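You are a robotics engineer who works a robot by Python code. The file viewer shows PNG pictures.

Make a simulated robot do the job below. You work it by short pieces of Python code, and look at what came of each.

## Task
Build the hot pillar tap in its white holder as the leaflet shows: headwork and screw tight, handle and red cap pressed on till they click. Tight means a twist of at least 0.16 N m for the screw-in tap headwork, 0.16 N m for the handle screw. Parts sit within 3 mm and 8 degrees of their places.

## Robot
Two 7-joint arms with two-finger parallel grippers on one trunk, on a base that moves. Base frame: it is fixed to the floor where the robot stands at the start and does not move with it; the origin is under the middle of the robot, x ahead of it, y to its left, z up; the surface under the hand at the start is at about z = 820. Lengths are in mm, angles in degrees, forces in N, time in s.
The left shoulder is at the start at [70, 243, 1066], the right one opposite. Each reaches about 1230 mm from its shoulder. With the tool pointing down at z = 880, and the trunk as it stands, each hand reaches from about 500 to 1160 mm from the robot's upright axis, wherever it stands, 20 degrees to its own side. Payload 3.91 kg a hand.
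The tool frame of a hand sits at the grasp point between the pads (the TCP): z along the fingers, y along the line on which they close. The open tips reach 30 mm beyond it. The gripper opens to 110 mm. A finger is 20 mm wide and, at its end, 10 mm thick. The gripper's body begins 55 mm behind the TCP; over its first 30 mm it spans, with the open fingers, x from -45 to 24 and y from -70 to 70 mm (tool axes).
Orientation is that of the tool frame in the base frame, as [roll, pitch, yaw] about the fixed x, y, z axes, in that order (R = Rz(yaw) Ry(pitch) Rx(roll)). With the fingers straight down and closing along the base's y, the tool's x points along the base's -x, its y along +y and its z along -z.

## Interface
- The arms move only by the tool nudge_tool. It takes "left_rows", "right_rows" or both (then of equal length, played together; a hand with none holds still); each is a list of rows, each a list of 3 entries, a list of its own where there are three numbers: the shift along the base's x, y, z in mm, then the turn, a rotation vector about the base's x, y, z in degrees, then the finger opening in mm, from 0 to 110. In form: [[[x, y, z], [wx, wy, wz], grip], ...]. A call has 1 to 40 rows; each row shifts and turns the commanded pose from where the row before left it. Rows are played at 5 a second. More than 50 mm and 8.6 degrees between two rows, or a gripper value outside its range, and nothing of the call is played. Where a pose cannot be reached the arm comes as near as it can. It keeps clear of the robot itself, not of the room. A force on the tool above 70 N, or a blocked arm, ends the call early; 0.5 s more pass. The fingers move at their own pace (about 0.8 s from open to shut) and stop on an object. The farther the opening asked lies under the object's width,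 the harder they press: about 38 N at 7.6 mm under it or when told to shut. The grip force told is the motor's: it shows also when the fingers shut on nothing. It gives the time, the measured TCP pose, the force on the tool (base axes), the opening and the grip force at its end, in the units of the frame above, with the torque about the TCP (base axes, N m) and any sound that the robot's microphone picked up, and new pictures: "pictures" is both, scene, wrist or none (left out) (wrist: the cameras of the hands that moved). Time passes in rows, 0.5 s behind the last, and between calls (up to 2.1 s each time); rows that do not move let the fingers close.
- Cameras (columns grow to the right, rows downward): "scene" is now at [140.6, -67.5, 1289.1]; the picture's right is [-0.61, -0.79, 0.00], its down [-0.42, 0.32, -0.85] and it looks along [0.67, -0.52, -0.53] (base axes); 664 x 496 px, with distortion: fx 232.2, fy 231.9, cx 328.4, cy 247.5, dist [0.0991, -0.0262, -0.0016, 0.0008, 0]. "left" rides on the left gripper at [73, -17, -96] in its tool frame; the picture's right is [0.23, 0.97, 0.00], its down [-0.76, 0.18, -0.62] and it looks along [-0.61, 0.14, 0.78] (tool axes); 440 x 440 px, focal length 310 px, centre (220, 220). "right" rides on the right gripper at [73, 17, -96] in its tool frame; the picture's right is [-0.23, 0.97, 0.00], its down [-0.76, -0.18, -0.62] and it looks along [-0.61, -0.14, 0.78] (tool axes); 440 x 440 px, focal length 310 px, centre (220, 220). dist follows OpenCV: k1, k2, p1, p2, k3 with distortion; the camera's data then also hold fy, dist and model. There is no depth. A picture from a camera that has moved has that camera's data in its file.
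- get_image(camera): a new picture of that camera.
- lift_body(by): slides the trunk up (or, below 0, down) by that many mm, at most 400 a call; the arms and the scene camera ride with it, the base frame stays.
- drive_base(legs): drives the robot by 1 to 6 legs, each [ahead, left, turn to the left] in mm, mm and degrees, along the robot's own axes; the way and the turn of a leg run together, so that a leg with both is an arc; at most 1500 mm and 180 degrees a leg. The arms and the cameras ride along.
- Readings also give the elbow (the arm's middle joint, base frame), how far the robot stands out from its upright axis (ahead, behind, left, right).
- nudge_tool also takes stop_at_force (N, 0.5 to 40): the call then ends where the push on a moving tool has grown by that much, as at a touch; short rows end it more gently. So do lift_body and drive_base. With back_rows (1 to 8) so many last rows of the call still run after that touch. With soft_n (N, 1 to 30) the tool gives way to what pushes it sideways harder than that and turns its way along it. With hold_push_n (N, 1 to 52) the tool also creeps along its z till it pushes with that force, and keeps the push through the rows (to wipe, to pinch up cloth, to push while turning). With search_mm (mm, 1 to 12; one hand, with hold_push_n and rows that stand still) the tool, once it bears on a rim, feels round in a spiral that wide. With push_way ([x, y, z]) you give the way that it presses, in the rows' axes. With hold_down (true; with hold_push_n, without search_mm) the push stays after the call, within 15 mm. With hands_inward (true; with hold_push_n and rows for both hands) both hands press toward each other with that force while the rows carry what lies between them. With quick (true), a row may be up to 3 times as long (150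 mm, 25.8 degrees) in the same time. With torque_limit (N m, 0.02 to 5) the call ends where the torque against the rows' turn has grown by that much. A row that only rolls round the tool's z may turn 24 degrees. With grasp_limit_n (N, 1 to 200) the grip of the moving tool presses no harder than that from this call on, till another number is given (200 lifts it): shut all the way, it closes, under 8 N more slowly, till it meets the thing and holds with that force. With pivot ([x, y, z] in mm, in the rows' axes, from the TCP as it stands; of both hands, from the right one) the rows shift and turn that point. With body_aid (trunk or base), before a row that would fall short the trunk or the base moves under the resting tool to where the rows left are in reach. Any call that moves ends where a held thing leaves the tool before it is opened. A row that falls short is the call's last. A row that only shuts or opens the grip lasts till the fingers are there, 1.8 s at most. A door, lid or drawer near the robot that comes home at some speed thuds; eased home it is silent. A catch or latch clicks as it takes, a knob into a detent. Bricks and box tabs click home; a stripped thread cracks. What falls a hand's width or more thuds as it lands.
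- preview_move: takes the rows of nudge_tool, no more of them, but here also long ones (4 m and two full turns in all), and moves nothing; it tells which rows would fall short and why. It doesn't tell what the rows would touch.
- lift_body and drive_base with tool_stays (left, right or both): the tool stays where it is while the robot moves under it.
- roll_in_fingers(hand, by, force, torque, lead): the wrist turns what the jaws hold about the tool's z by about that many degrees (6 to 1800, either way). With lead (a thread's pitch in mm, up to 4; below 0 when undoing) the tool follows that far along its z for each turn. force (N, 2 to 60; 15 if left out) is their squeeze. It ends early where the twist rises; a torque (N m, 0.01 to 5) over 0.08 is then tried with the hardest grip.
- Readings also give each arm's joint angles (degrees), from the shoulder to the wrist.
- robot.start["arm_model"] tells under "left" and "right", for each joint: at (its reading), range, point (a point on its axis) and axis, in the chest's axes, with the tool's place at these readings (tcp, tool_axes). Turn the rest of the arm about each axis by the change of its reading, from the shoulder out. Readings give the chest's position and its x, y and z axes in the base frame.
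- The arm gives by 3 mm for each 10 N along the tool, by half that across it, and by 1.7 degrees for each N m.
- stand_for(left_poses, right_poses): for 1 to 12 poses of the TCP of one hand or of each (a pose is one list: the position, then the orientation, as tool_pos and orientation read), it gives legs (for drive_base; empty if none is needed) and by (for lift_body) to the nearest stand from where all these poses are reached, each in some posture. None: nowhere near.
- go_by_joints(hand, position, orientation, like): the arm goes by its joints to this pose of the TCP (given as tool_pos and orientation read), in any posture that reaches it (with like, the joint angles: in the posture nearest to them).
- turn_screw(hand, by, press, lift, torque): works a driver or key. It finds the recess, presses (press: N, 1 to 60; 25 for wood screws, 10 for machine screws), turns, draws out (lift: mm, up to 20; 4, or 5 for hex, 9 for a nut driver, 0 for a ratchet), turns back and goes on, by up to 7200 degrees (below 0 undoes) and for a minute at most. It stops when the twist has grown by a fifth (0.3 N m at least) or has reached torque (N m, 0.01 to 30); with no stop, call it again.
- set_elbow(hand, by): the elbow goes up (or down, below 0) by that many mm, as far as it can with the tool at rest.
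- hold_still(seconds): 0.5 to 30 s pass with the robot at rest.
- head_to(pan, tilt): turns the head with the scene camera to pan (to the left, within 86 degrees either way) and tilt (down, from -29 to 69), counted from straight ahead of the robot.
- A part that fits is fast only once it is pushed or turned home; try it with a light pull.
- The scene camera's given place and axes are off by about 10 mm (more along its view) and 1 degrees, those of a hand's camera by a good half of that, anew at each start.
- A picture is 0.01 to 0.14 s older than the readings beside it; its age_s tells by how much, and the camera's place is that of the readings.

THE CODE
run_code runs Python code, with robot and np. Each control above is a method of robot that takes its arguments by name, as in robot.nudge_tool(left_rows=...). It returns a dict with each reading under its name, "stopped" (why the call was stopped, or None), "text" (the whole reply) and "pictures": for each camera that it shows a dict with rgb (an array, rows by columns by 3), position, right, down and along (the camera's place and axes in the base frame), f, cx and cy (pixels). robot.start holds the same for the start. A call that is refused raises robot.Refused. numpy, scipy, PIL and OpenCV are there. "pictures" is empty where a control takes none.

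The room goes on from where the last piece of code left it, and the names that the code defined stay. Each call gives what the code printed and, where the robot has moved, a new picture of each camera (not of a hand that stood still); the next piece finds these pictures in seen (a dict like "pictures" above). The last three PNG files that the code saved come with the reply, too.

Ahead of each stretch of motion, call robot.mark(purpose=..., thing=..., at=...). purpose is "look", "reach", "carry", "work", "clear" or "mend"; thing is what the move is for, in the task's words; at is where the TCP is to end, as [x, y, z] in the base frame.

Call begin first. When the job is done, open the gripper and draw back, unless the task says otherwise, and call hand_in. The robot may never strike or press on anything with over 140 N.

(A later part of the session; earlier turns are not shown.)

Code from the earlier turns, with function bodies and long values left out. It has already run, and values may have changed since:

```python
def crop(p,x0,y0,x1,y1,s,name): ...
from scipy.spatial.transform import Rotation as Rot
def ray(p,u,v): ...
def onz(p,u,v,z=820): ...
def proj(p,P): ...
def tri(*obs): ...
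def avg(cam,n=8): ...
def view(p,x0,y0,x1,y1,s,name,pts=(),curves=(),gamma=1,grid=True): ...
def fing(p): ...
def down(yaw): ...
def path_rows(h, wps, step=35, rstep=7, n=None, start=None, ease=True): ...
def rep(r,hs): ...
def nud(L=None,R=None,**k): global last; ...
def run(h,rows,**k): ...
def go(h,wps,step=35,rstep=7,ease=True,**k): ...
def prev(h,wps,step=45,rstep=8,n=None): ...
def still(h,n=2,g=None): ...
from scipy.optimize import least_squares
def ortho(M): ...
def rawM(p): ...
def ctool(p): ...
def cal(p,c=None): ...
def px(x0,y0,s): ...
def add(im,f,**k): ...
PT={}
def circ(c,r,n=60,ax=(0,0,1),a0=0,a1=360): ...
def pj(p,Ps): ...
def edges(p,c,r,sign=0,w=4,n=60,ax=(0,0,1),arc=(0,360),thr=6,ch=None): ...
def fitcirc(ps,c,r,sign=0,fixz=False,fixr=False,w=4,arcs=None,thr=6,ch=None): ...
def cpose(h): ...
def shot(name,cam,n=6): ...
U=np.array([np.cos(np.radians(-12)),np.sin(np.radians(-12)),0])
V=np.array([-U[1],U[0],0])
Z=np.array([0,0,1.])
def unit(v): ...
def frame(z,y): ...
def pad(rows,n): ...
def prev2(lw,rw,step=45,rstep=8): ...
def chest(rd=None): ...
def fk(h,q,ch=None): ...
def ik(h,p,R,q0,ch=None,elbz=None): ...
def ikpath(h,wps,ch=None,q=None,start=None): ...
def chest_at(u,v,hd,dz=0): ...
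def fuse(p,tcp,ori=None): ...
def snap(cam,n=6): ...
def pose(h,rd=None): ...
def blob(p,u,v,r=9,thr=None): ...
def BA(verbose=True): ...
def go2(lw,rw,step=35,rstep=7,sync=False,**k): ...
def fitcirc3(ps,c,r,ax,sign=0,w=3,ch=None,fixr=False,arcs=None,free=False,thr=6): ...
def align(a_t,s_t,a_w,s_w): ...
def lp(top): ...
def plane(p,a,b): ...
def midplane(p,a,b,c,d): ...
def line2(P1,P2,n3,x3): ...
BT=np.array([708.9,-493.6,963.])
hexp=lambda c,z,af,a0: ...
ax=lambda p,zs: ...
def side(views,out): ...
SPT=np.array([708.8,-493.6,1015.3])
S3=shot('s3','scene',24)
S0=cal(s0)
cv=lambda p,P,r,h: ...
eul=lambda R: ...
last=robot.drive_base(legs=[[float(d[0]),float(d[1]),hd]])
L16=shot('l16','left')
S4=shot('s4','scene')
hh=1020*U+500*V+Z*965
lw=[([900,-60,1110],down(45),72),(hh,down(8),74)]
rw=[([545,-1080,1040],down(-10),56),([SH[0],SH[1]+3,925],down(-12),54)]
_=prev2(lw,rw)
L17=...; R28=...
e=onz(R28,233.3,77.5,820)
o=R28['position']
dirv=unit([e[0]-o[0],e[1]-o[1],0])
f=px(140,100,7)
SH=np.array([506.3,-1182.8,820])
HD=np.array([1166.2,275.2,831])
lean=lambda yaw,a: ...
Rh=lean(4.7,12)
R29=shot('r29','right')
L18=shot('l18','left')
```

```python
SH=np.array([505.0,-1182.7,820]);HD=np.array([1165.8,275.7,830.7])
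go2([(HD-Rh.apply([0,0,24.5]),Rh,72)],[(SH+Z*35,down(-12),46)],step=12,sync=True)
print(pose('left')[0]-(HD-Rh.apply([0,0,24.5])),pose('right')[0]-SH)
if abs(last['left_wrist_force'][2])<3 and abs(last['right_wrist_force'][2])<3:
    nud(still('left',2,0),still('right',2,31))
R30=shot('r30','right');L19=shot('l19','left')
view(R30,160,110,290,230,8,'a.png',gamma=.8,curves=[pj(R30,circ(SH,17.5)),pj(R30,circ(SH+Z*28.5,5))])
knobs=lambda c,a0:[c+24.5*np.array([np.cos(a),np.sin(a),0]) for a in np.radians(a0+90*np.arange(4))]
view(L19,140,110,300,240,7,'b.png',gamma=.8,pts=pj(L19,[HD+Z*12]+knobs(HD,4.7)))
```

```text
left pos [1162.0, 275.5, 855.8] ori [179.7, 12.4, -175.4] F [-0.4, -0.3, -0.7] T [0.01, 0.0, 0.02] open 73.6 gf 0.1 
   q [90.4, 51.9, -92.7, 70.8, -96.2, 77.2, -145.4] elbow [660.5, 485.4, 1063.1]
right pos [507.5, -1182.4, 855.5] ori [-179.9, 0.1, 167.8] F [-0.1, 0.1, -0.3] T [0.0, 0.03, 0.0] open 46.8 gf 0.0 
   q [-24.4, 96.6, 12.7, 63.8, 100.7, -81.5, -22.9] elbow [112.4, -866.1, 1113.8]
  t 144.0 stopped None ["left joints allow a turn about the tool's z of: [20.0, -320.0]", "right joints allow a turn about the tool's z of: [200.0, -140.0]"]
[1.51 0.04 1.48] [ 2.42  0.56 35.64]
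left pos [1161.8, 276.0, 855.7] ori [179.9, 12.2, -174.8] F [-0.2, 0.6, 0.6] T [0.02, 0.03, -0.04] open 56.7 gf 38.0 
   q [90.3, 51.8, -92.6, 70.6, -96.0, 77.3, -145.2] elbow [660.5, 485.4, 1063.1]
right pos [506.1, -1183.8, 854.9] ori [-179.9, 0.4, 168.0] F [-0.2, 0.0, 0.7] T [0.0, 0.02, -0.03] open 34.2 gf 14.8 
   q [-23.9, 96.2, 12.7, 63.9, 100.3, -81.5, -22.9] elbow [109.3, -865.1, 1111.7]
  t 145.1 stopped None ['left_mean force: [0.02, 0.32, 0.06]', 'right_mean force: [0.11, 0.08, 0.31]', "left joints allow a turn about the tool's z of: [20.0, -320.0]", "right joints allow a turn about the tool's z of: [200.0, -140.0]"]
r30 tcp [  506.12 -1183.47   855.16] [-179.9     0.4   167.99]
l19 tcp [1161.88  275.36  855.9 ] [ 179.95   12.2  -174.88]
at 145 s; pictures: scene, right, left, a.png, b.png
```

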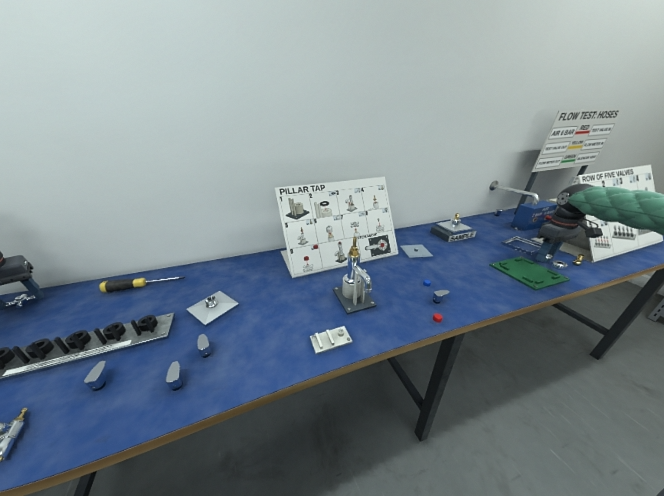

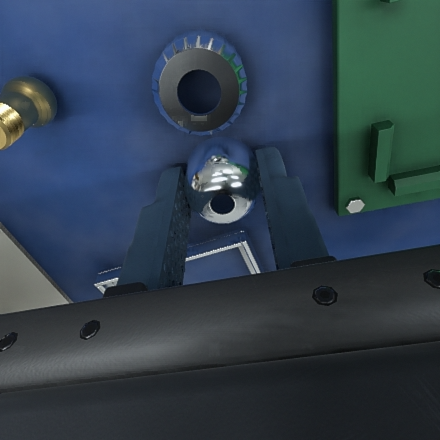

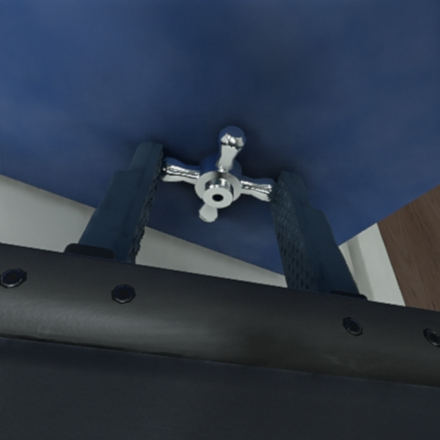

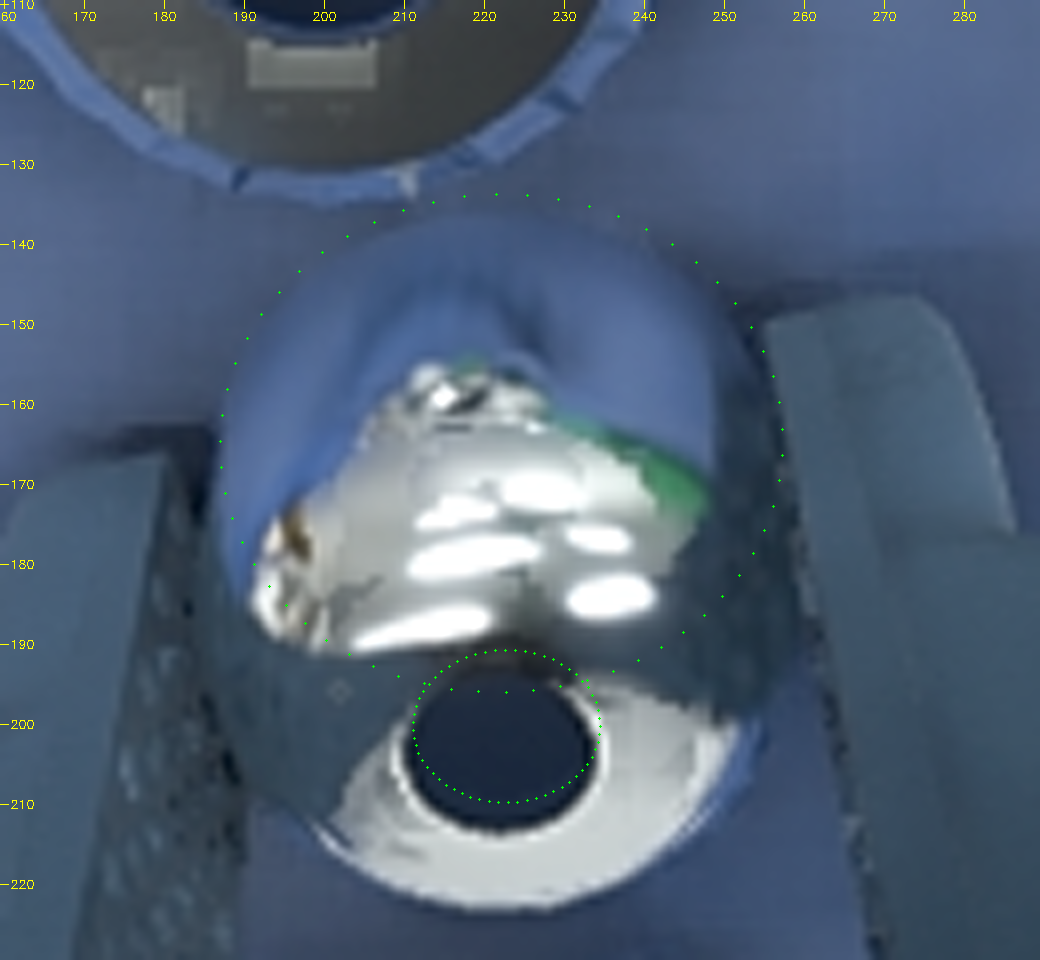

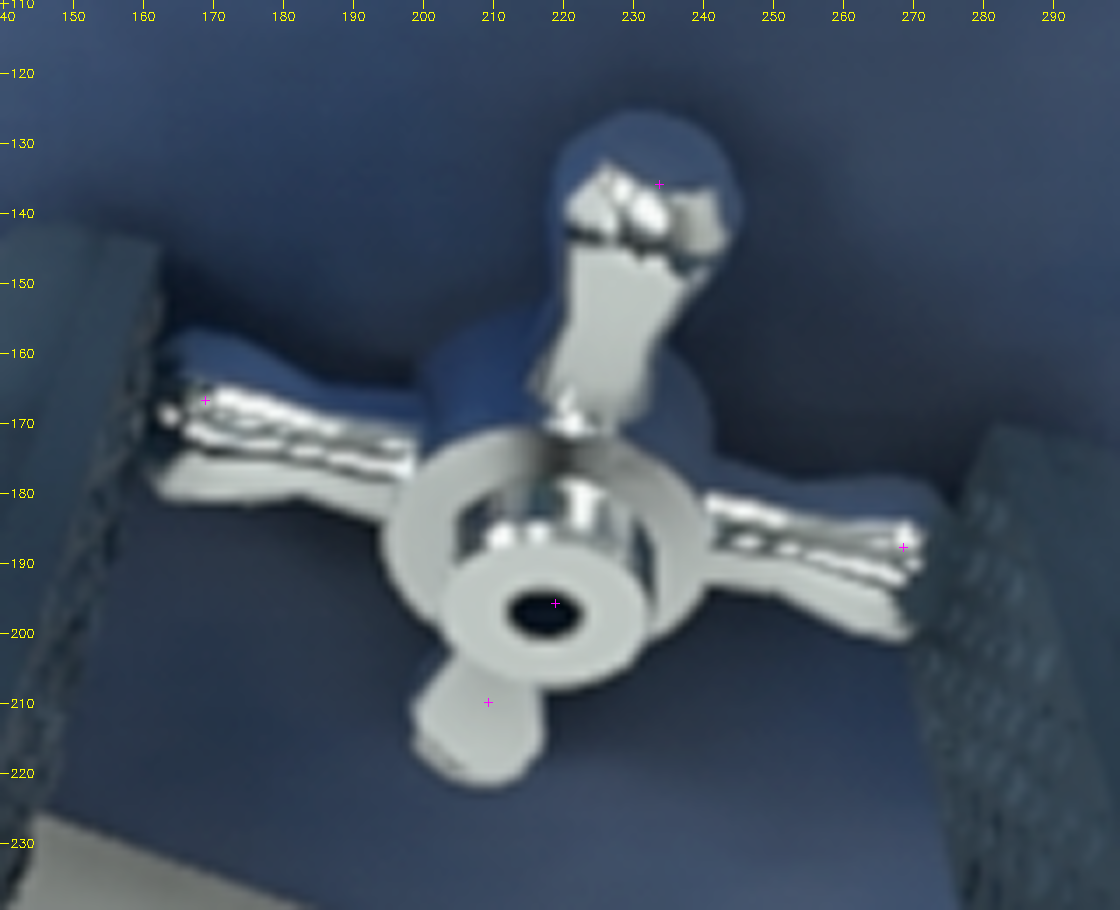

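```python
hb=onz(L19,217.4,197.3,843);Ht=L19['tR'].inv().apply(hb-L19['tp']);Ha=L19['tR'].inv().apply(Z);print(Ht,Ha)
Rh2=lean(-12,12.2)
wait=SPT-20*U+235*V+Z*60
tp,tR=pose('left')
lw=[(tp+[-8,0,35],),(tp+[-70,-25,130],lean(4,12.2)),([870,-40,1050],lean(-5,12.2)),(wait,Rh2)]
rw=[([506,-1183,890],),([525,-1120,975],),([640,-720,1065],down(-5)),([708.9,-493.7,1060],down(0))]
_=prev2(lw,rw)
if 'every row' in _['text']:
    robot.mark(purpose='carry',thing='chrome shroud',at=[709,-494,998])
    go2(lw,rw,sync=True,step=40)
    R31=shot('r31','right');L20=shot('l20','left')
    view(R31,160,90,290,230,7,'a.png',gamma=.8,curves=[pj(R31,circ(BT,17)),pj(R31,circ(SPT,4.2))],pts=[proj(R31,PT[k]) for k in('b3','b4')])
```

```text
[-2.01 -0.45 13.63] [-0.21  0.   -0.98]
18 18 rows: every row is in reach
left pos [738.6, -260.9, 1074.0] ori [179.7, 12.2, 168.0] F [0.2, 0.4, -1.3] T [0.01, 0.02, 0.03] open 56.7 gf 37.9 
   q [106.5, 23.8, -85.2, 112.8, -84.4, 94.1, -92.6] elbow [742.5, 244.4, 1215.9]
right pos [708.1, -492.4, 1061.0] ori [179.9, 0.0, -179.7] F [-0.6, -0.1, 0.5] T [0.04, -0.02, -0.01] open 34.2 gf 14.6 
   q [-29.8, 131.7, 36.1, 117.2, 121.4, -73.5, 35.8] elbow [289.2, -749.0, 1379.9]
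  t 150.4 stopped None ["left joints allow a turn about the tool's z of: [70.0, -270.0]", "right joints allow a turn about the tool's z of: [150.0, -210.0]"]
r31 tcp [ 708.29 -492.41 1060.63] [ 179.88   -0.12 -179.77]
l20 tcp [ 738.81 -261.17 1074.1 ] [179.78  12.13 167.96]
at 150 s; pictures: scene, right, left, a.png
```

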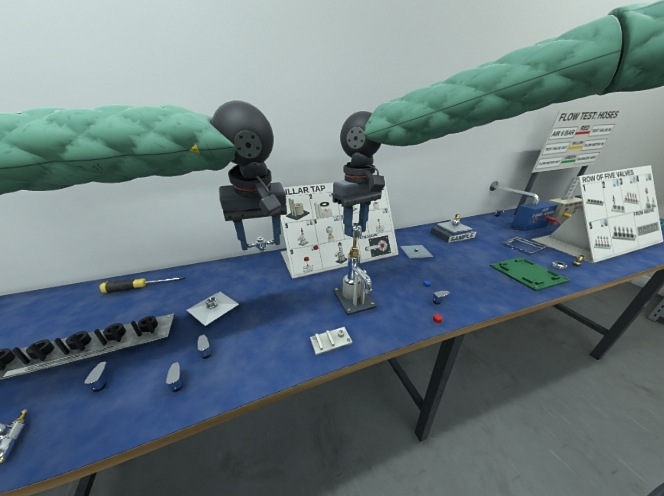

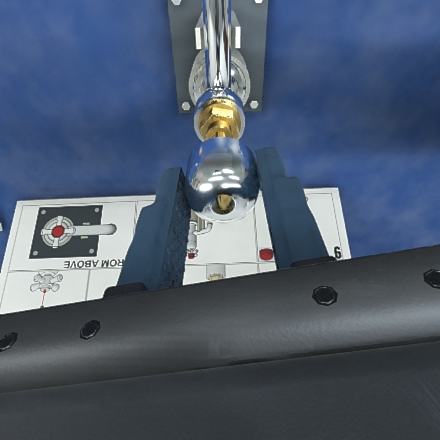

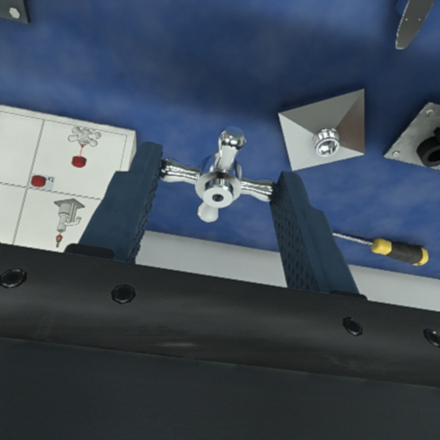

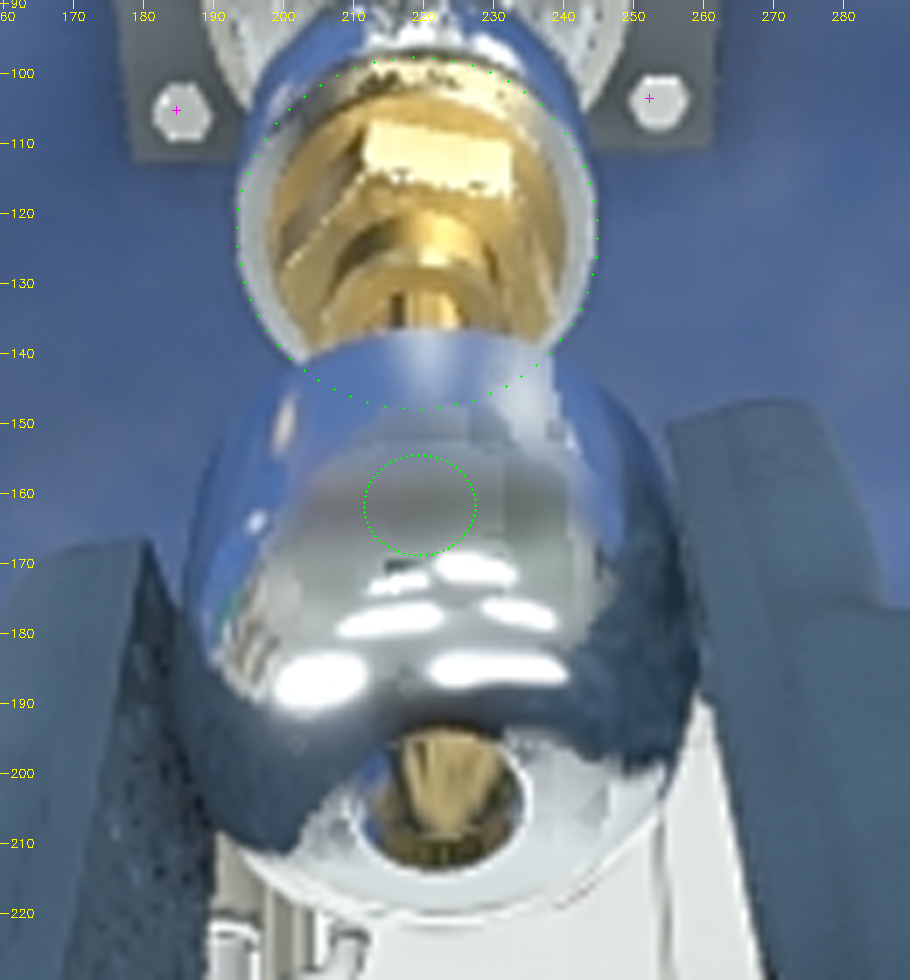

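```python
rows=[[[.4,-1.1,-5],[0,0,0],31]]+[[[0,0,-5],[0,0,0],31]]*5+[[[0,0,-3],[0,0,0],31]]*9+[[[0,0,-1.5],[0,0,0],31]]*7
run('right',rows,stop_at_force=4)
R32=shot('r32','right');S5=shot('s5','scene')
side([((R32,170,110,280,260,6),dict(gamma=.8,curves=[pj(R32,circ(BT,17)),pj(R32,circ(SPT,4.2))])),((S5,330,220,380,300,11),dict(gamma=.8))],'a.png')
```

```text
right pos [708.6, -494.6, 998.5] ori [179.9, -0.1, -179.7] F [-0.7, 0.7, -0.7] T [0.01, 0.04, 0.01] open 34.2 gf 15.1 
   q [-33.5, 131.7, 33.7, 119.2, 117.2, -68.2, 37.4] elbow [308.3, -751.3, 1362.7]
  t 155.2 stopped stopped in row 21 (right hand): the force on the tool changed by as much as was asked; the commanded pose now lies on the row's line, as far along as the tool got ["right joints allow a turn about the tool's z of: [140.0, -210.0]", "stopped in row 21 (right hand): the force on the tool changed by as much as was asked; the commanded pose now lies on the row's line, as far along as the tool got"]
r32 tcp [ 708.55 -494.5   998.23] [ 179.89   -0.18 -179.72]
at 155 s; pictures: scene, right, a.png
```

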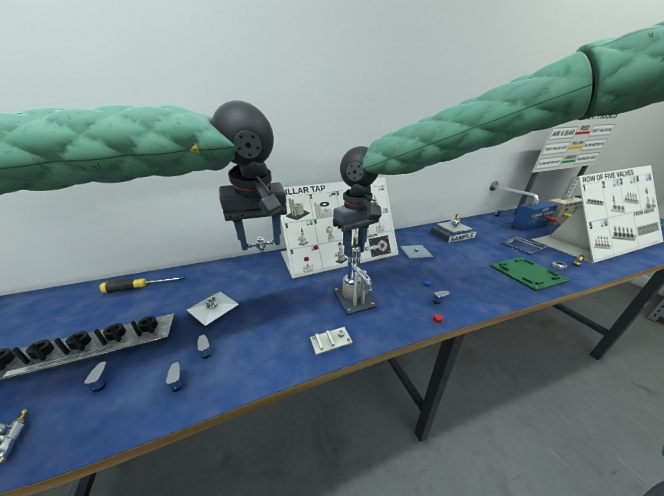

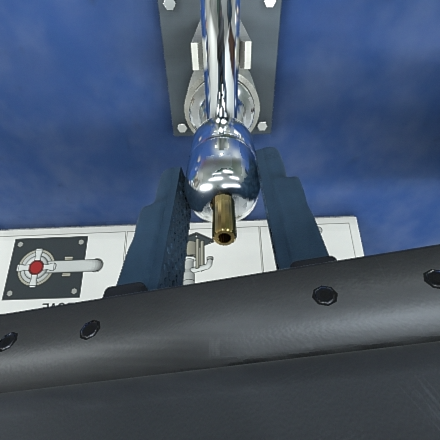

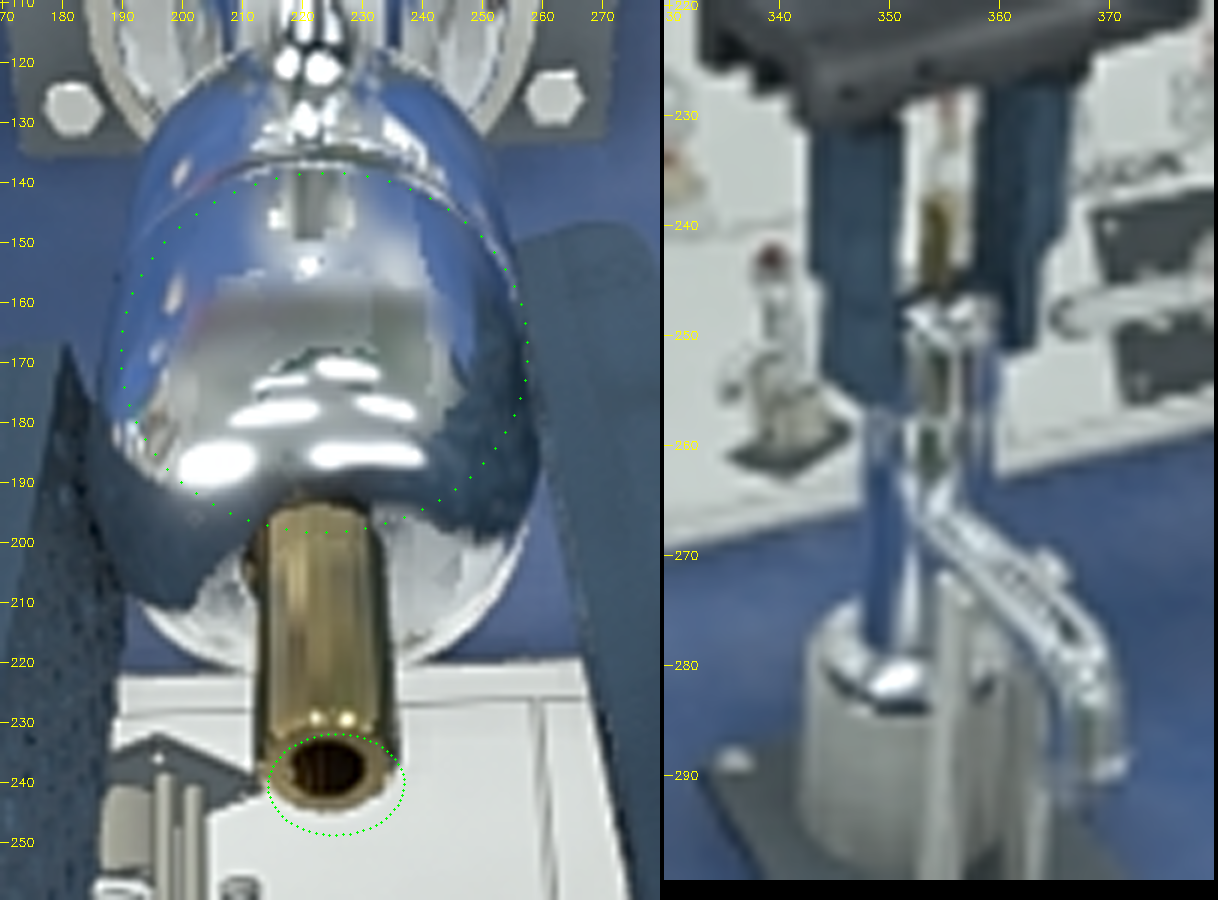

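```python
print('spindle top',onz(R32,224.3,237.7,1014),onz(R32,224.3,237.7,1013.3))
robot.mark(purpose='clear',thing='chrome shroud',at=[612,-675,1075])
run('right',[[[0,.45,0],[0,0,0],31]]+still('right',1,46)+[[[0,0,12],[0,0,0],46],[[0,0,28],[0,0,0],46],[[0,0,18],[0,0,0],46]])
R33=shot('r33','right')
view(R33,180,90,260,180,9,'a.png',gamma=.8,curves=[pj(R33,circ(SPT,4.2))])
```

```text
spindle top [ 708.47 -493.99 1014.  ] [ 709.08 -494.11 1013.3 ]
right pos [708.4, -493.4, 1056.6] ori [179.8, -0.1, -179.7] F [-0.4, -0.1, 0.5] T [-0.02, 0.0, -0.02] open 46.4 gf 0.0 
   q [-29.8, 131.9, 35.5, 117.2, 121.4, -72.9, 35.6] elbow [286.2, -746.4, 1379.2]
  t 157.4 stopped None ["right joints allow a turn about the tool's z of: [150.0, -210.0]"]
r33 tcp [ 708.67 -493.71 1056.71] [ 179.81   -0.14 -179.71]
at 157 s; pictures: scene, right, a.png
```

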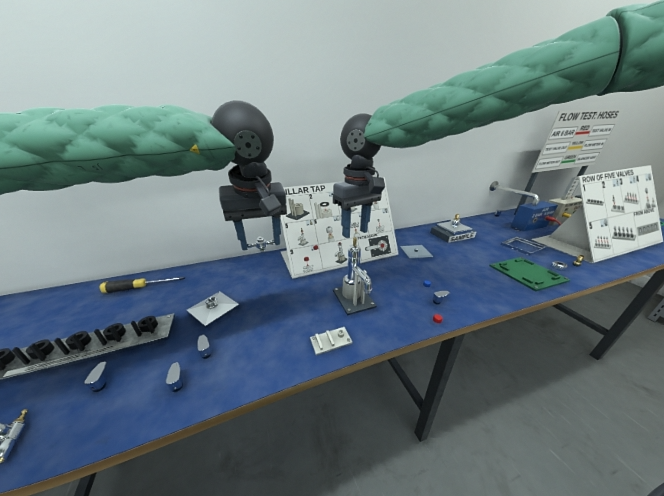

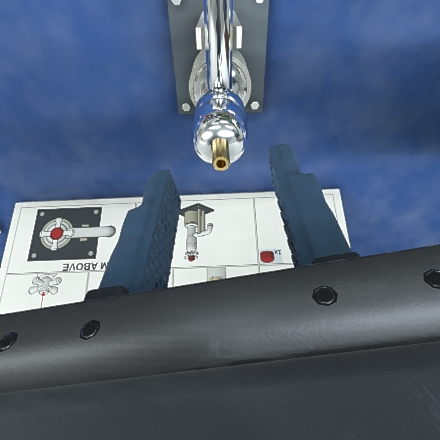

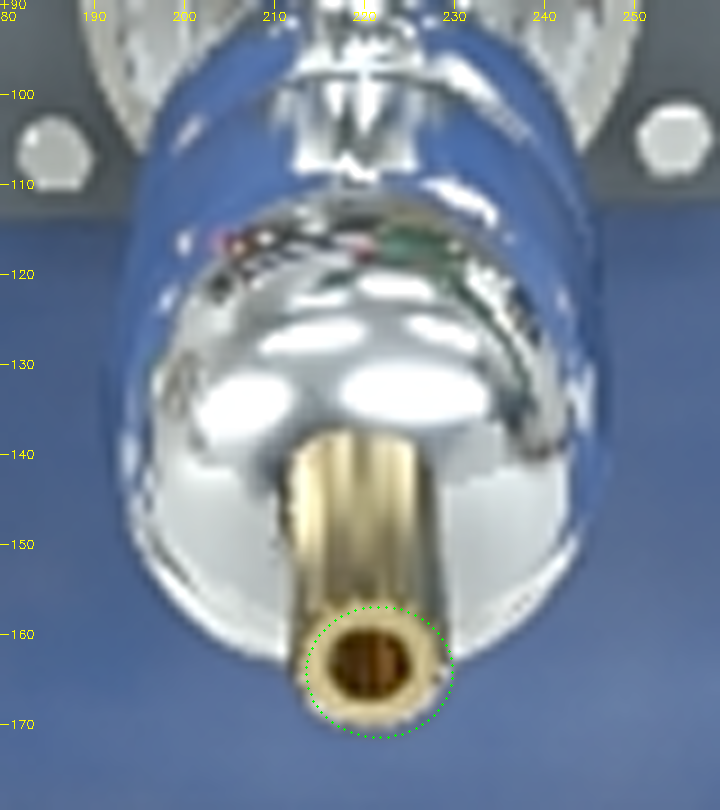

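```python
t_=tri((R32,224.3,237.7),(R33,220.6,163.3));print(t_);SPT=t_[0]
# handle orientation in the tool: arms along tool y
Rh2=align(Ha,np.array([0,1.,0]),Z,V);print(Rh2.as_euler('xyz',degrees=True))
hp=lambda bottom:np.array(bottom)+23*Z-Rh2.apply(Ht)
rw=[(SPT-50*U-195*V+60*Z,down(0),30)]
lw=[(hp(SPT+22*V+22*Z),Rh2)]
_=prev2(lw+[(hp(SPT-18*Z),)],rw)
if 'every row' in _['text']:
    robot.mark(purpose='carry',thing='cross handle',at=hp(SPT-18*Z).round().tolist())
    go2(lw,rw,sync=True)
    L21=shot('l21','left')
    view(L21,140,90,290,230,7,'a.png',gamma=.8,curves=[pj(L21,circ(SPT,4.2))],pts=[proj(L21,L21['tp']+L21['tR'].apply(Ht))])
```

```text
(array([ 709.28, -494.21, 1013.07]), [0.1, 0.1])
[179.95  12.2  167.99]
6 5 rows: every row is in reach
left pos [708.0, -470.3, 1071.2] ori [179.7, 12.2, 168.0] F [0.3, 0.1, -0.9] T [-0.02, 0.01, -0.02] open 56.7 gf 38.0 
   q [106.7, 1.6, -86.1, 93.5, -85.8, 93.2, -89.8] elbow [740.8, 36.5, 1227.9]
right pos [621.1, -675.7, 1072.6] ori [-179.9, 0.4, 179.8] F [-0.4, 0.2, -0.3] T [-0.01, 0.04, 0.03] open 31.2 gf 0.1 
   q [-13.1, 111.0, 23.8, 116.6, 111.9, -88.8, 23.3] elbow [138.5, -831.5, 1263.1]
  t 160.2 stopped None ["left joints allow a turn about the tool's z of: [80.0, -260.0]", "right joints allow a turn about the tool's z of: [170.0, -190.0]"]
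l21 tcp [ 708.75 -470.51 1071.22] [179.75  12.14 167.97]
at 160 s; pictures: scene, right, left, a.png
```

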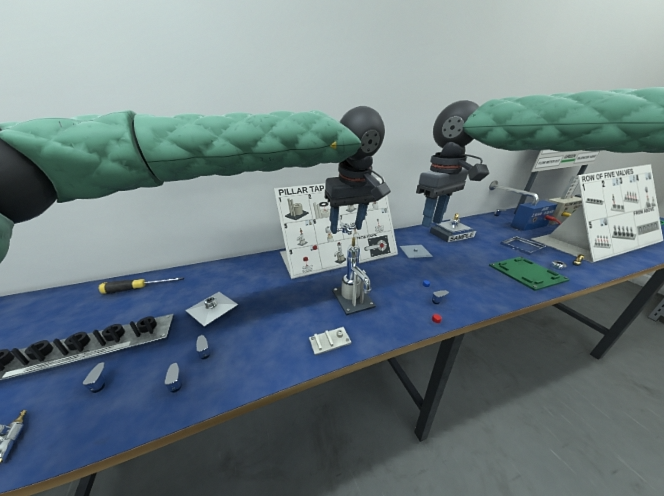

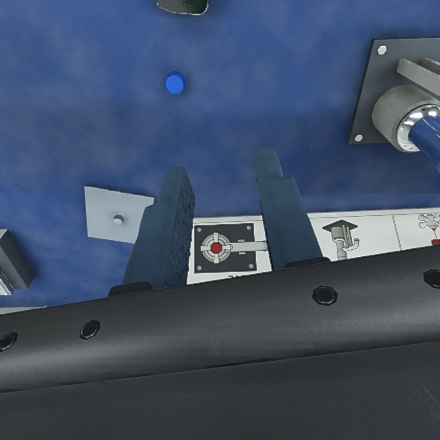

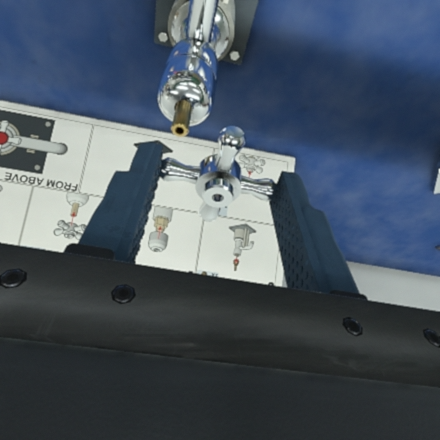

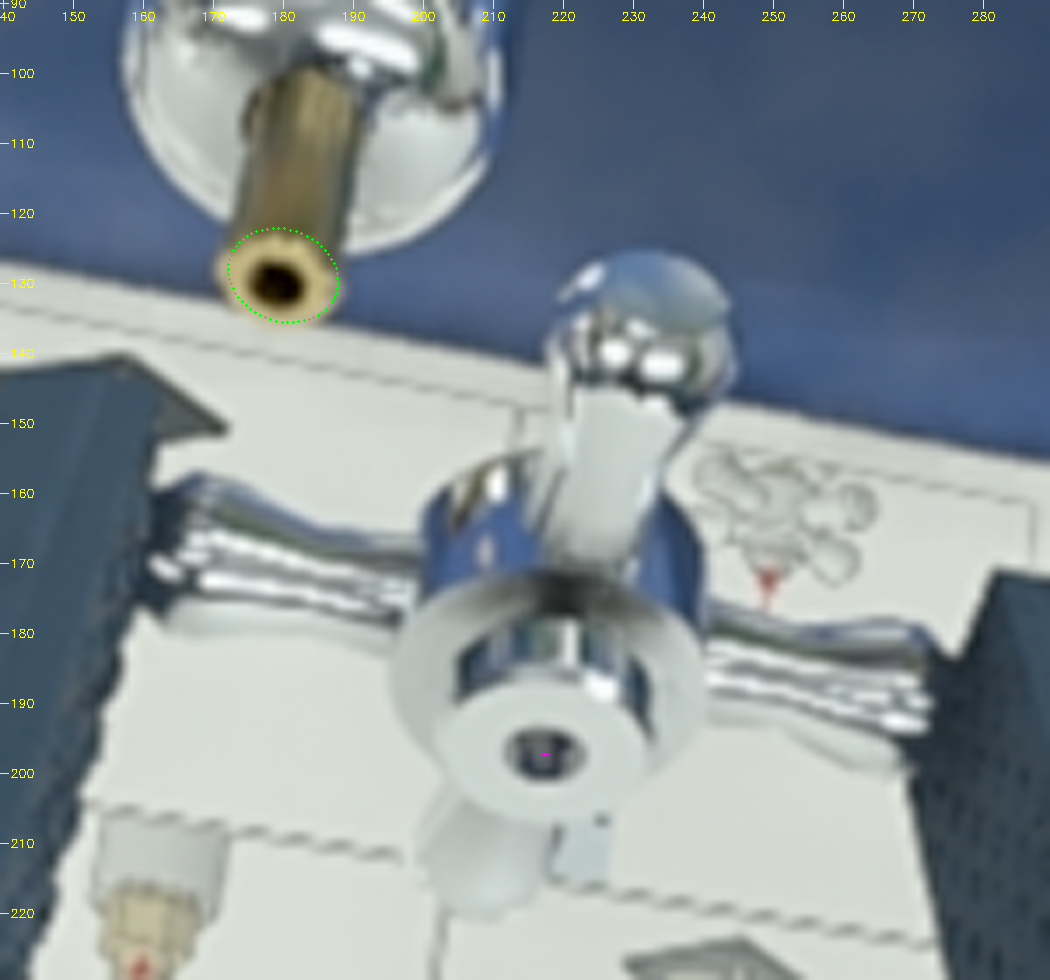

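```python
sp=onz(L21,179.2,130,SPT[2]);print(sp)
hubc=lambda p:[pj(p,circ(p['tp']+p['tR'].apply(Ht-Ha*d),r,40,p['tR'].apply(Ha))) for d,r in((23,11),(6,11),(0,6.7))]
go('left',[(hp(sp+2*V+12*Z),Rh2),(hp(sp+4*Z),Rh2)],step=12)
L22=shot('l22','left')
b=L22['tp']+L22['tR'].apply(Ht-23*Ha);print('hub bottom',b,b-sp)
side([((L21,185,120,255,220,8),dict(gamma=.8,curves=hubc(L21))),((L22,185,100,265,220,8),dict(gamma=.8,curves=hubc(L22)+[pj(L22,circ(sp-Z*22,4.2)),pj(L22,circ(sp,4.2))]))],'a.png')
```

```text
[ 709.94 -494.69 1013.07]
left pos [703.8, -493.0, 1052.1] ori [-179.7, 12.5, 168.0] F [-0.5, -0.6, -0.5] T [0.01, 0.03, 0.0] open 56.7 gf 37.8 
   q [105.6, -0.5, -87.0, 92.0, -87.1, 91.8, -89.1] elbow [735.5, 17.4, 1216.9]
  t 161.4 stopped None ["left joints allow a turn about the tool's z of: [80.0, -260.0]"]
l22 tcp [ 703.87 -492.56 1052.4 ] [-179.71   12.4   168.  ]
hub bottom [ 708.6  -494.23 1016.52] [-1.34  0.46  3.45]
at 161 s; pictures: scene, left, a.png
```

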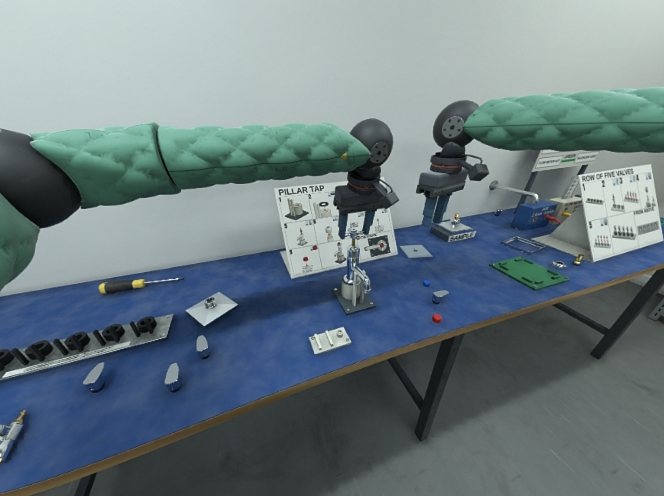

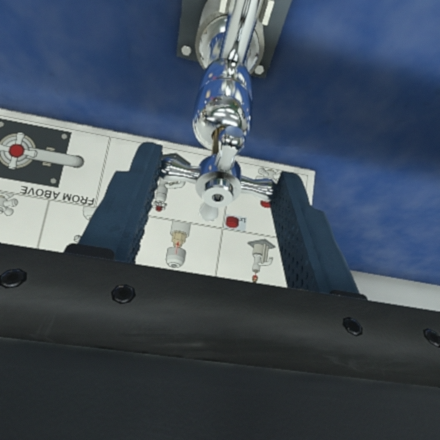

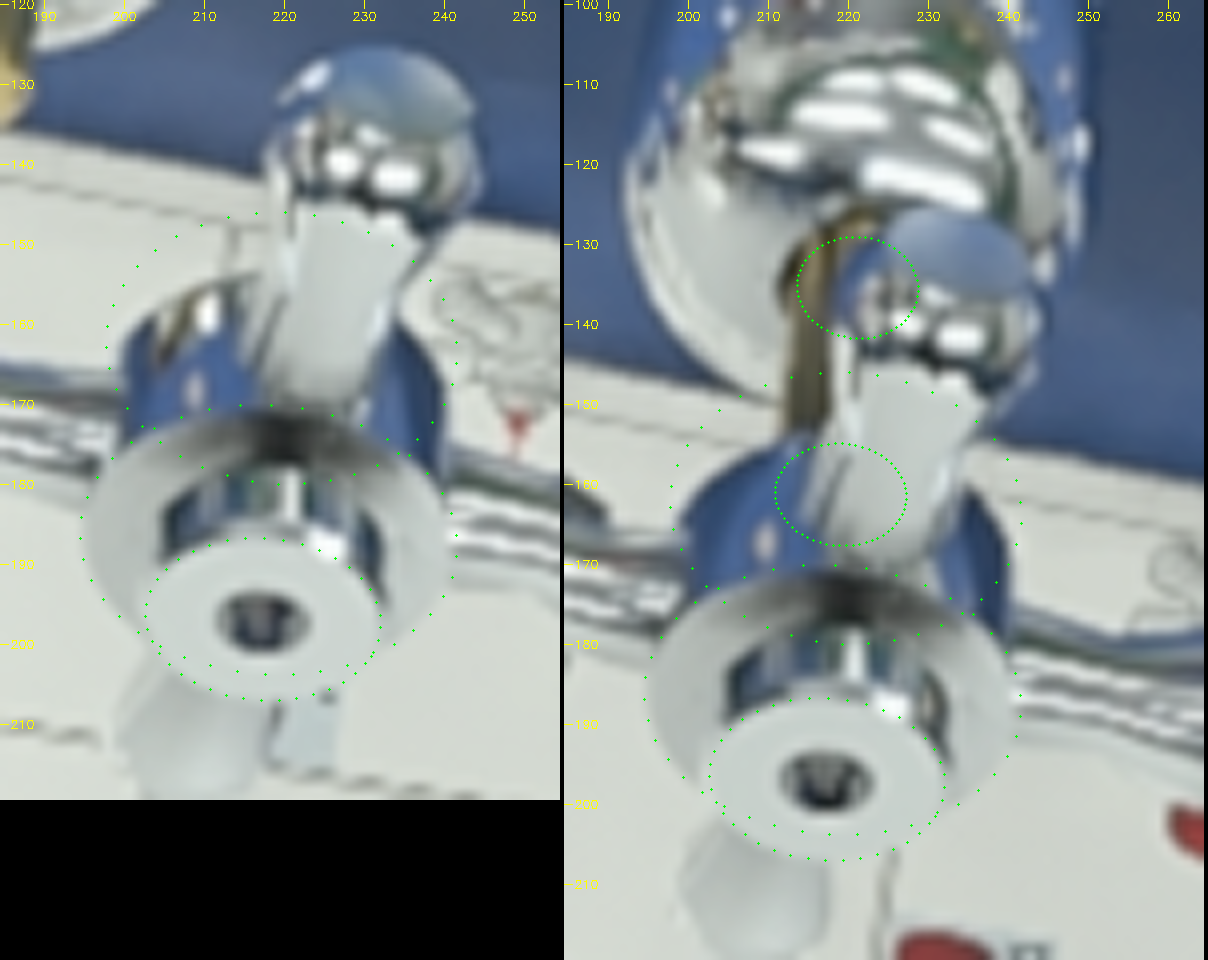

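```python
f=px(185,120,8)
E=[f(124,345),f(135,322),f(160,300),f(200,280),f(235,272),f(395,305),f(425,335),f(442,365)]
Q=np.array([onz(L19,*e,820) for e in E])
s=least_squares(lambda x:np.linalg.norm(Q[:,:2]-x[:2],axis=1)-x[2],[1166,275,10]);print(s.x,s.fun)
for z in (838,840,842,843):print(z,onz(L19,217.4,197.3,z),onz(L18,218.6,173.9,z),onz(L17,192.8,180,z))
print(tri((L19,217.4,197.3),(L17,192.8,180)),tri((L18,218.6,173.9),(L17,192.8,180)),tri((L18,218.6,173.9),(S4,18,297.8)))
for z in (826,828,830):print(z,onz(L19,231.6,139,z),onz(L19,207.8,211.5,z),(onz(L19,168,169,z)+onz(L19,266,189.5,z))/2)
```

```text
[1170.51  276.48   10.81] [-0.13  0.12  0.08  0.01 -0.1   0.03 -0.01  0.  ]
838 [1171.85  276.75  838.  ] [1169.78  276.56  838.  ] [1169.26  275.8   838.  ]
840 [1169.81  276.19  840.  ] [1168.04  276.11  840.  ] [1168.04  275.54  840.  ]
842 [1167.76  275.64  842.  ] [1166.31  275.65  842.  ] [1166.83  275.28  842.  ]
843 [1166.74  275.36  843.  ] [1165.44  275.42  843.  ] [1166.22  275.15  843.  ]
(array([1165.44,  274.99,  844.28]), [0.0, 0.0]) (array([1167.43,  275.67,  840.84]), [0.3, 0.3]) (array([1160.19,  273.59,  849.47]), [0.5, 0.5])
826 [1146.44  274.47  826.  ] [1197.13  278.57  826.  ] [1171.63  276.48  826.  ]
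828 [1145.06  274.02  828.  ] [1194.86  278.05  828.  ] [1169.81  275.99  828.  ]
830 [1143.68  273.56  830.  ] [1192.59  277.52  830.  ] [1167.98  275.5   830.  ]
at 161 s; pictures: none, as the robot has not moved
```

```python
hb=onz(L19,217.4,197.3,840.1);Ht=L19['tR'].inv().apply(hb-L19['tp']);HH=19.3;print(Ht)
hp=lambda bottom:np.array(bottom)+HH*Z-Rh2.apply(Ht)
hubc=lambda p:[pj(p,circ(p['tp']+p['tR'].apply(Ht-Ha*d),r,40,p['tR'].apply(Ha))) for d,r in((HH,10.9),(5.3,10.9),(0,6.9))]
b=L22['tp']+L22['tR'].apply(Ht-HH*Ha)
# spindle as this picture shows it: where it leaves the shroud's hole
print('hub bottom',b,'shroud hole',onz(L22,220.9,133.3,991.5),'SPT',SPT)
tgt=np.array([709.2,-494.3,0]);d=tgt-b;d[2]=0;print(d)
rows=[[d.tolist(),(Rh2*L22['tR'].inv()).as_rotvec(degrees=True).tolist(),0]]+[[[0,0,-1.5],[0,0,0],0]]*14
run('left',rows,stop_at_force=5)
L23=shot('l23','left');b=L23['tp']+L23['tR'].apply(Ht-HH*Ha);print('hub bottom',b,b-SPT)
S6=shot('s6','scene')
side([((L23,185,100,265,220,8),dict(gamma=.8,curves=hubc(L23))),((S6,325,210,385,280,11),dict(gamma=.8))],'a.png')
```

```text
[-4.35  0.08 17.11]
hub bottom [ 711.66 -494.33 1017.33] shroud hole [ 708.13 -494.89  991.5 ] SPT [ 709.28 -494.21 1013.07]
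[-2.46  0.03  0.  ]
left pos [701.9, -492.6, 1033.9] ori [179.9, 12.2, 167.8] F [-0.3, -0.5, 1.6] T [0.0, 0.0, -0.01] open 56.7 gf 38.0 
   q [104.7, -0.7, -87.9, 92.6, -87.9, 91.3, -88.5] elbow [738.9, 14.3, 1209.1]
  t 164.7 stopped None ["left joints allow a turn about the tool's z of: [80.0, -260.0]"]
l23 tcp [ 701.94 -492.64 1033.95] [179.95  12.19 167.84]
hub bottom [ 709.64 -494.2   998.84] [  0.36   0.01 -14.22]
at 165 s; pictures: scene, left, a.png
```

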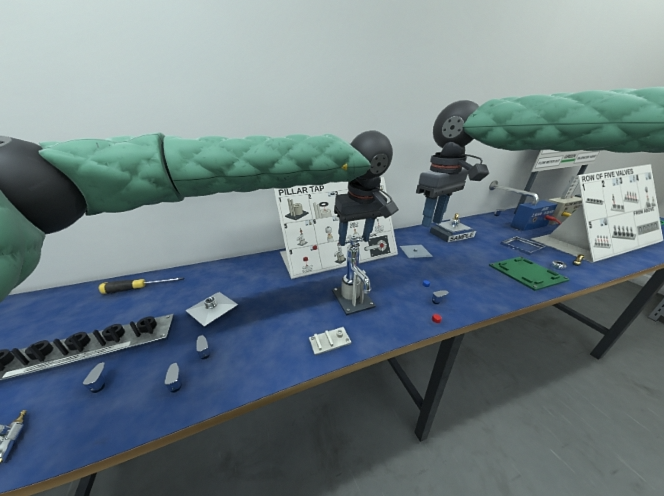

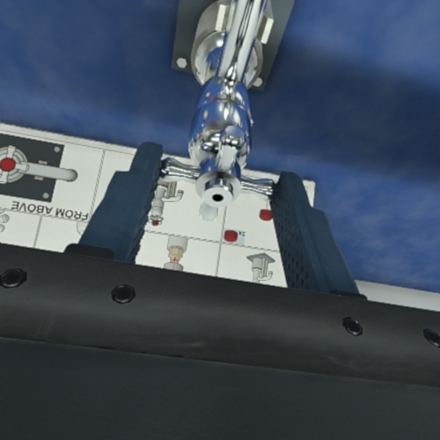

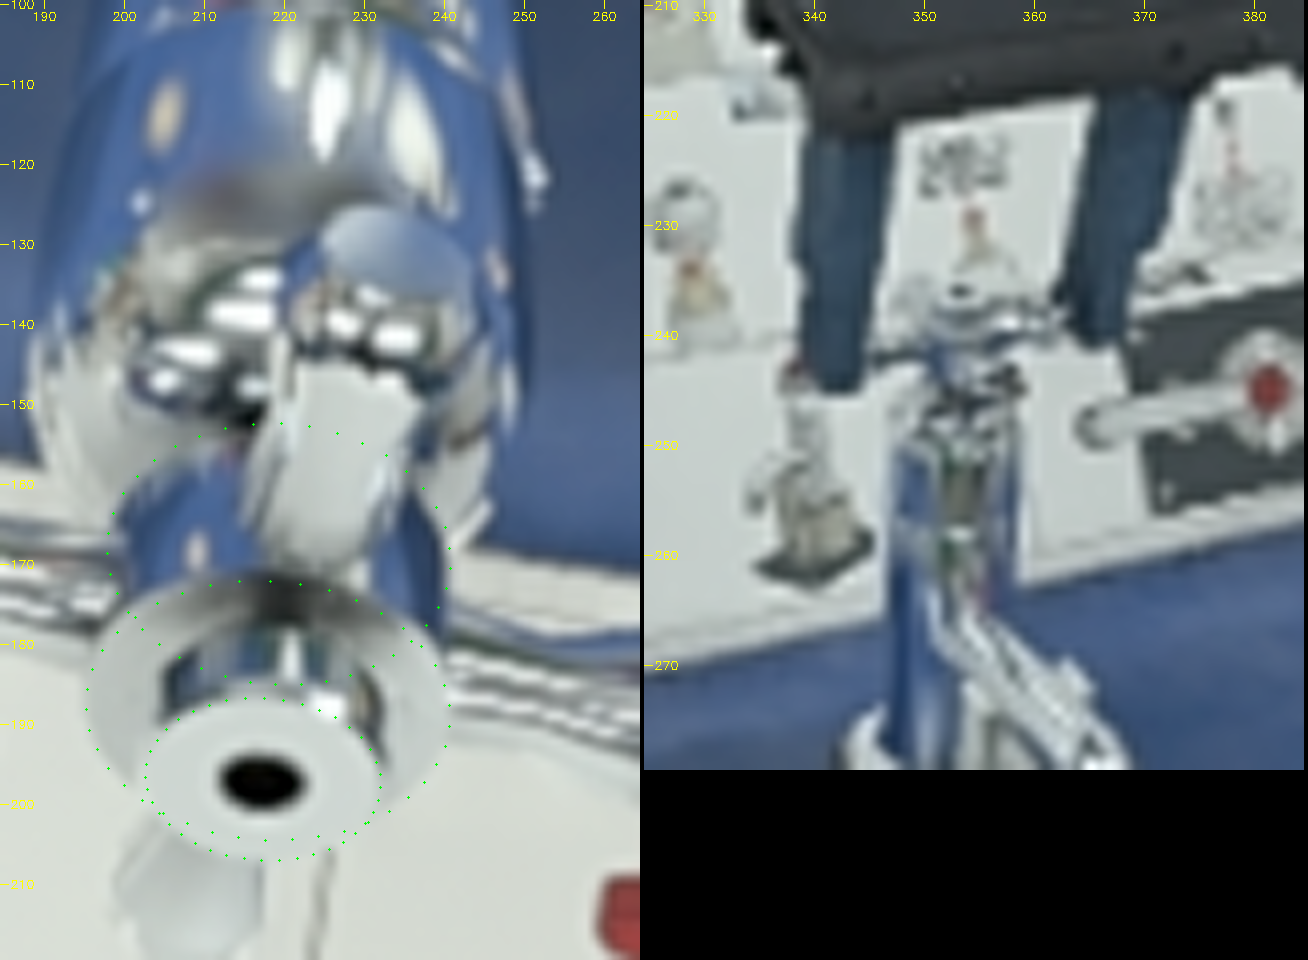

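```python
robot.mark(purpose='work',thing='cross handle',at=[702,-493,1031])
run('left',still('left',8),hold_push_n=25,push_way=[0,0,-1])
L24=shot('l24','left');b=L24['tp']+L24['tR'].apply(Ht-HH*Ha);print('hub bottom',b,b-SPT)
view(L24,150,100,290,230,7,'a.png',gamma=.8,curves=hubc(L24))
```

```text
left pos [699.4, -492.4, 1022.9] ori [-179.9, 12.4, 167.8] F [1.0, -2.4, 17.1] T [-0.08, -0.14, -0.04] open 56.5 gf 37.8 
   q [104.1, -0.7, -88.5, 93.0, -88.7, 90.6, -88.2] elbow [740.4, 19.1, 1197.3]
  t 166.7 stopped None ['left_mean force: [0.96, -0.83, 16.45]', 'right_mean force: [-0.13, 0.0, -0.09]', "left joints allow a turn about the tool's z of: [80.0, -260.0]", 'heard: snap']
l24 tcp [ 700.1  -492.75 1023.46] [-179.92   12.41  167.84]
hub bottom [ 707.92 -494.41  988.39] [ -1.36  -0.2  -24.68]
at 167 s; pictures: scene, left, a.png
```

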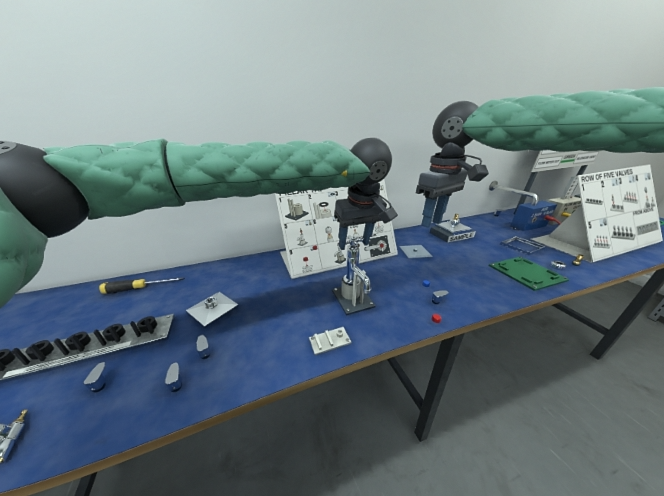

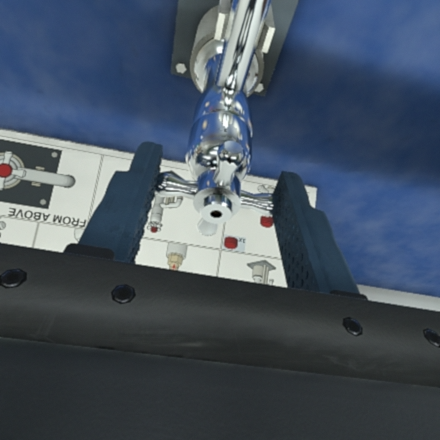

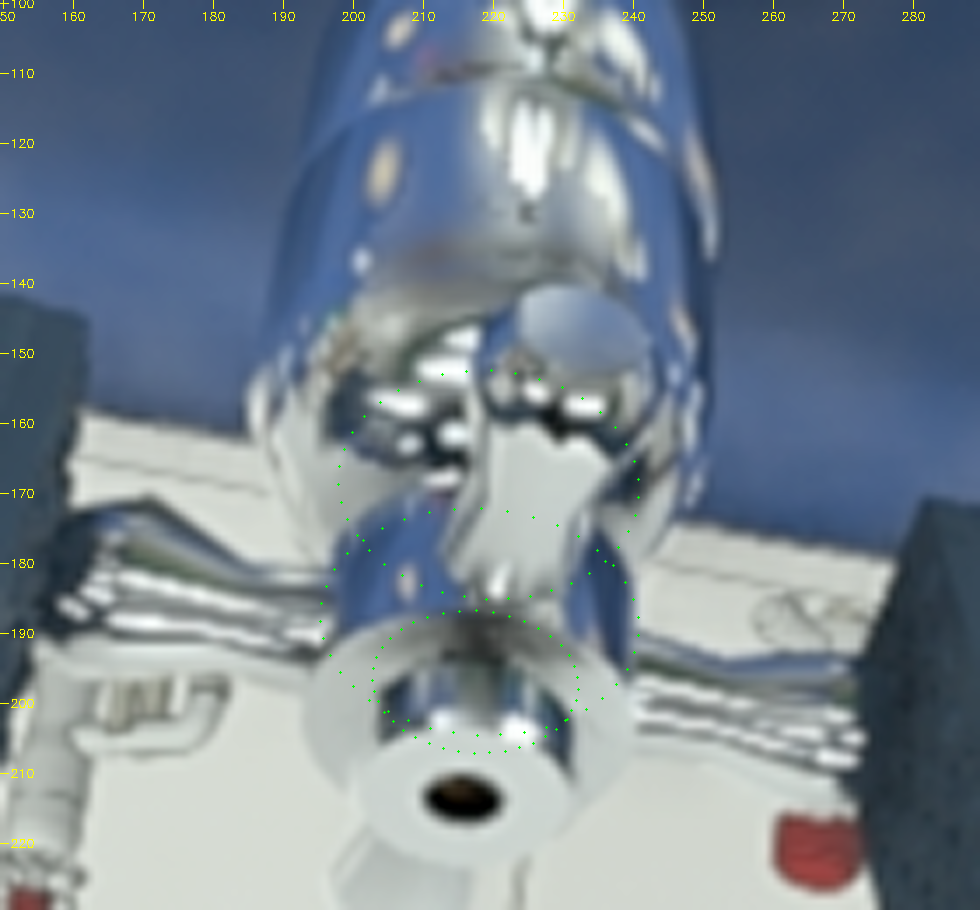

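```python
run('left',[[[0.3,0,2.2],[0,0,0],0]]*2+still('left',3))
L25=shot('l25','left')
print(tri((L23,217.2,197.3),(L24,215.3,213.4)))
for z in (1015,1016,1017,1018):print(z,onz(L24,215.3,213.4,z))
```

```text
left pos [701.3, -492.4, 1022.2] ori [-179.9, 12.2, 168.0] F [-1.3, -0.4, 6.2] T [-0.01, -0.01, -0.01] open 56.6 gf 37.7 
   q [104.1, -0.7, -88.4, 92.9, -88.5, 90.8, -88.3] elbow [740.4, 19.1, 1197.3]
  t 167.7 stopped None ['left_mean force: [-0.63, -0.45, 6.48]', 'right_mean force: [-0.06, -0.15, 0.02]', "left joints allow a turn about the tool's z of: [80.0, -260.0]"]
l25 tcp [ 701.36 -492.57 1022.44] [-179.97   12.17  167.93]
(array([ 729.13, -495.36,  999.67]), [0.3, 0.3])
1015 [ 710.95 -494.9  1015.  ]
1016 [ 709.77 -494.85 1016.  ]
1017 [ 708.59 -494.8  1017.  ]
1018 [ 707.41 -494.75 1018.  ]
at 168 s; pictures: scene
```

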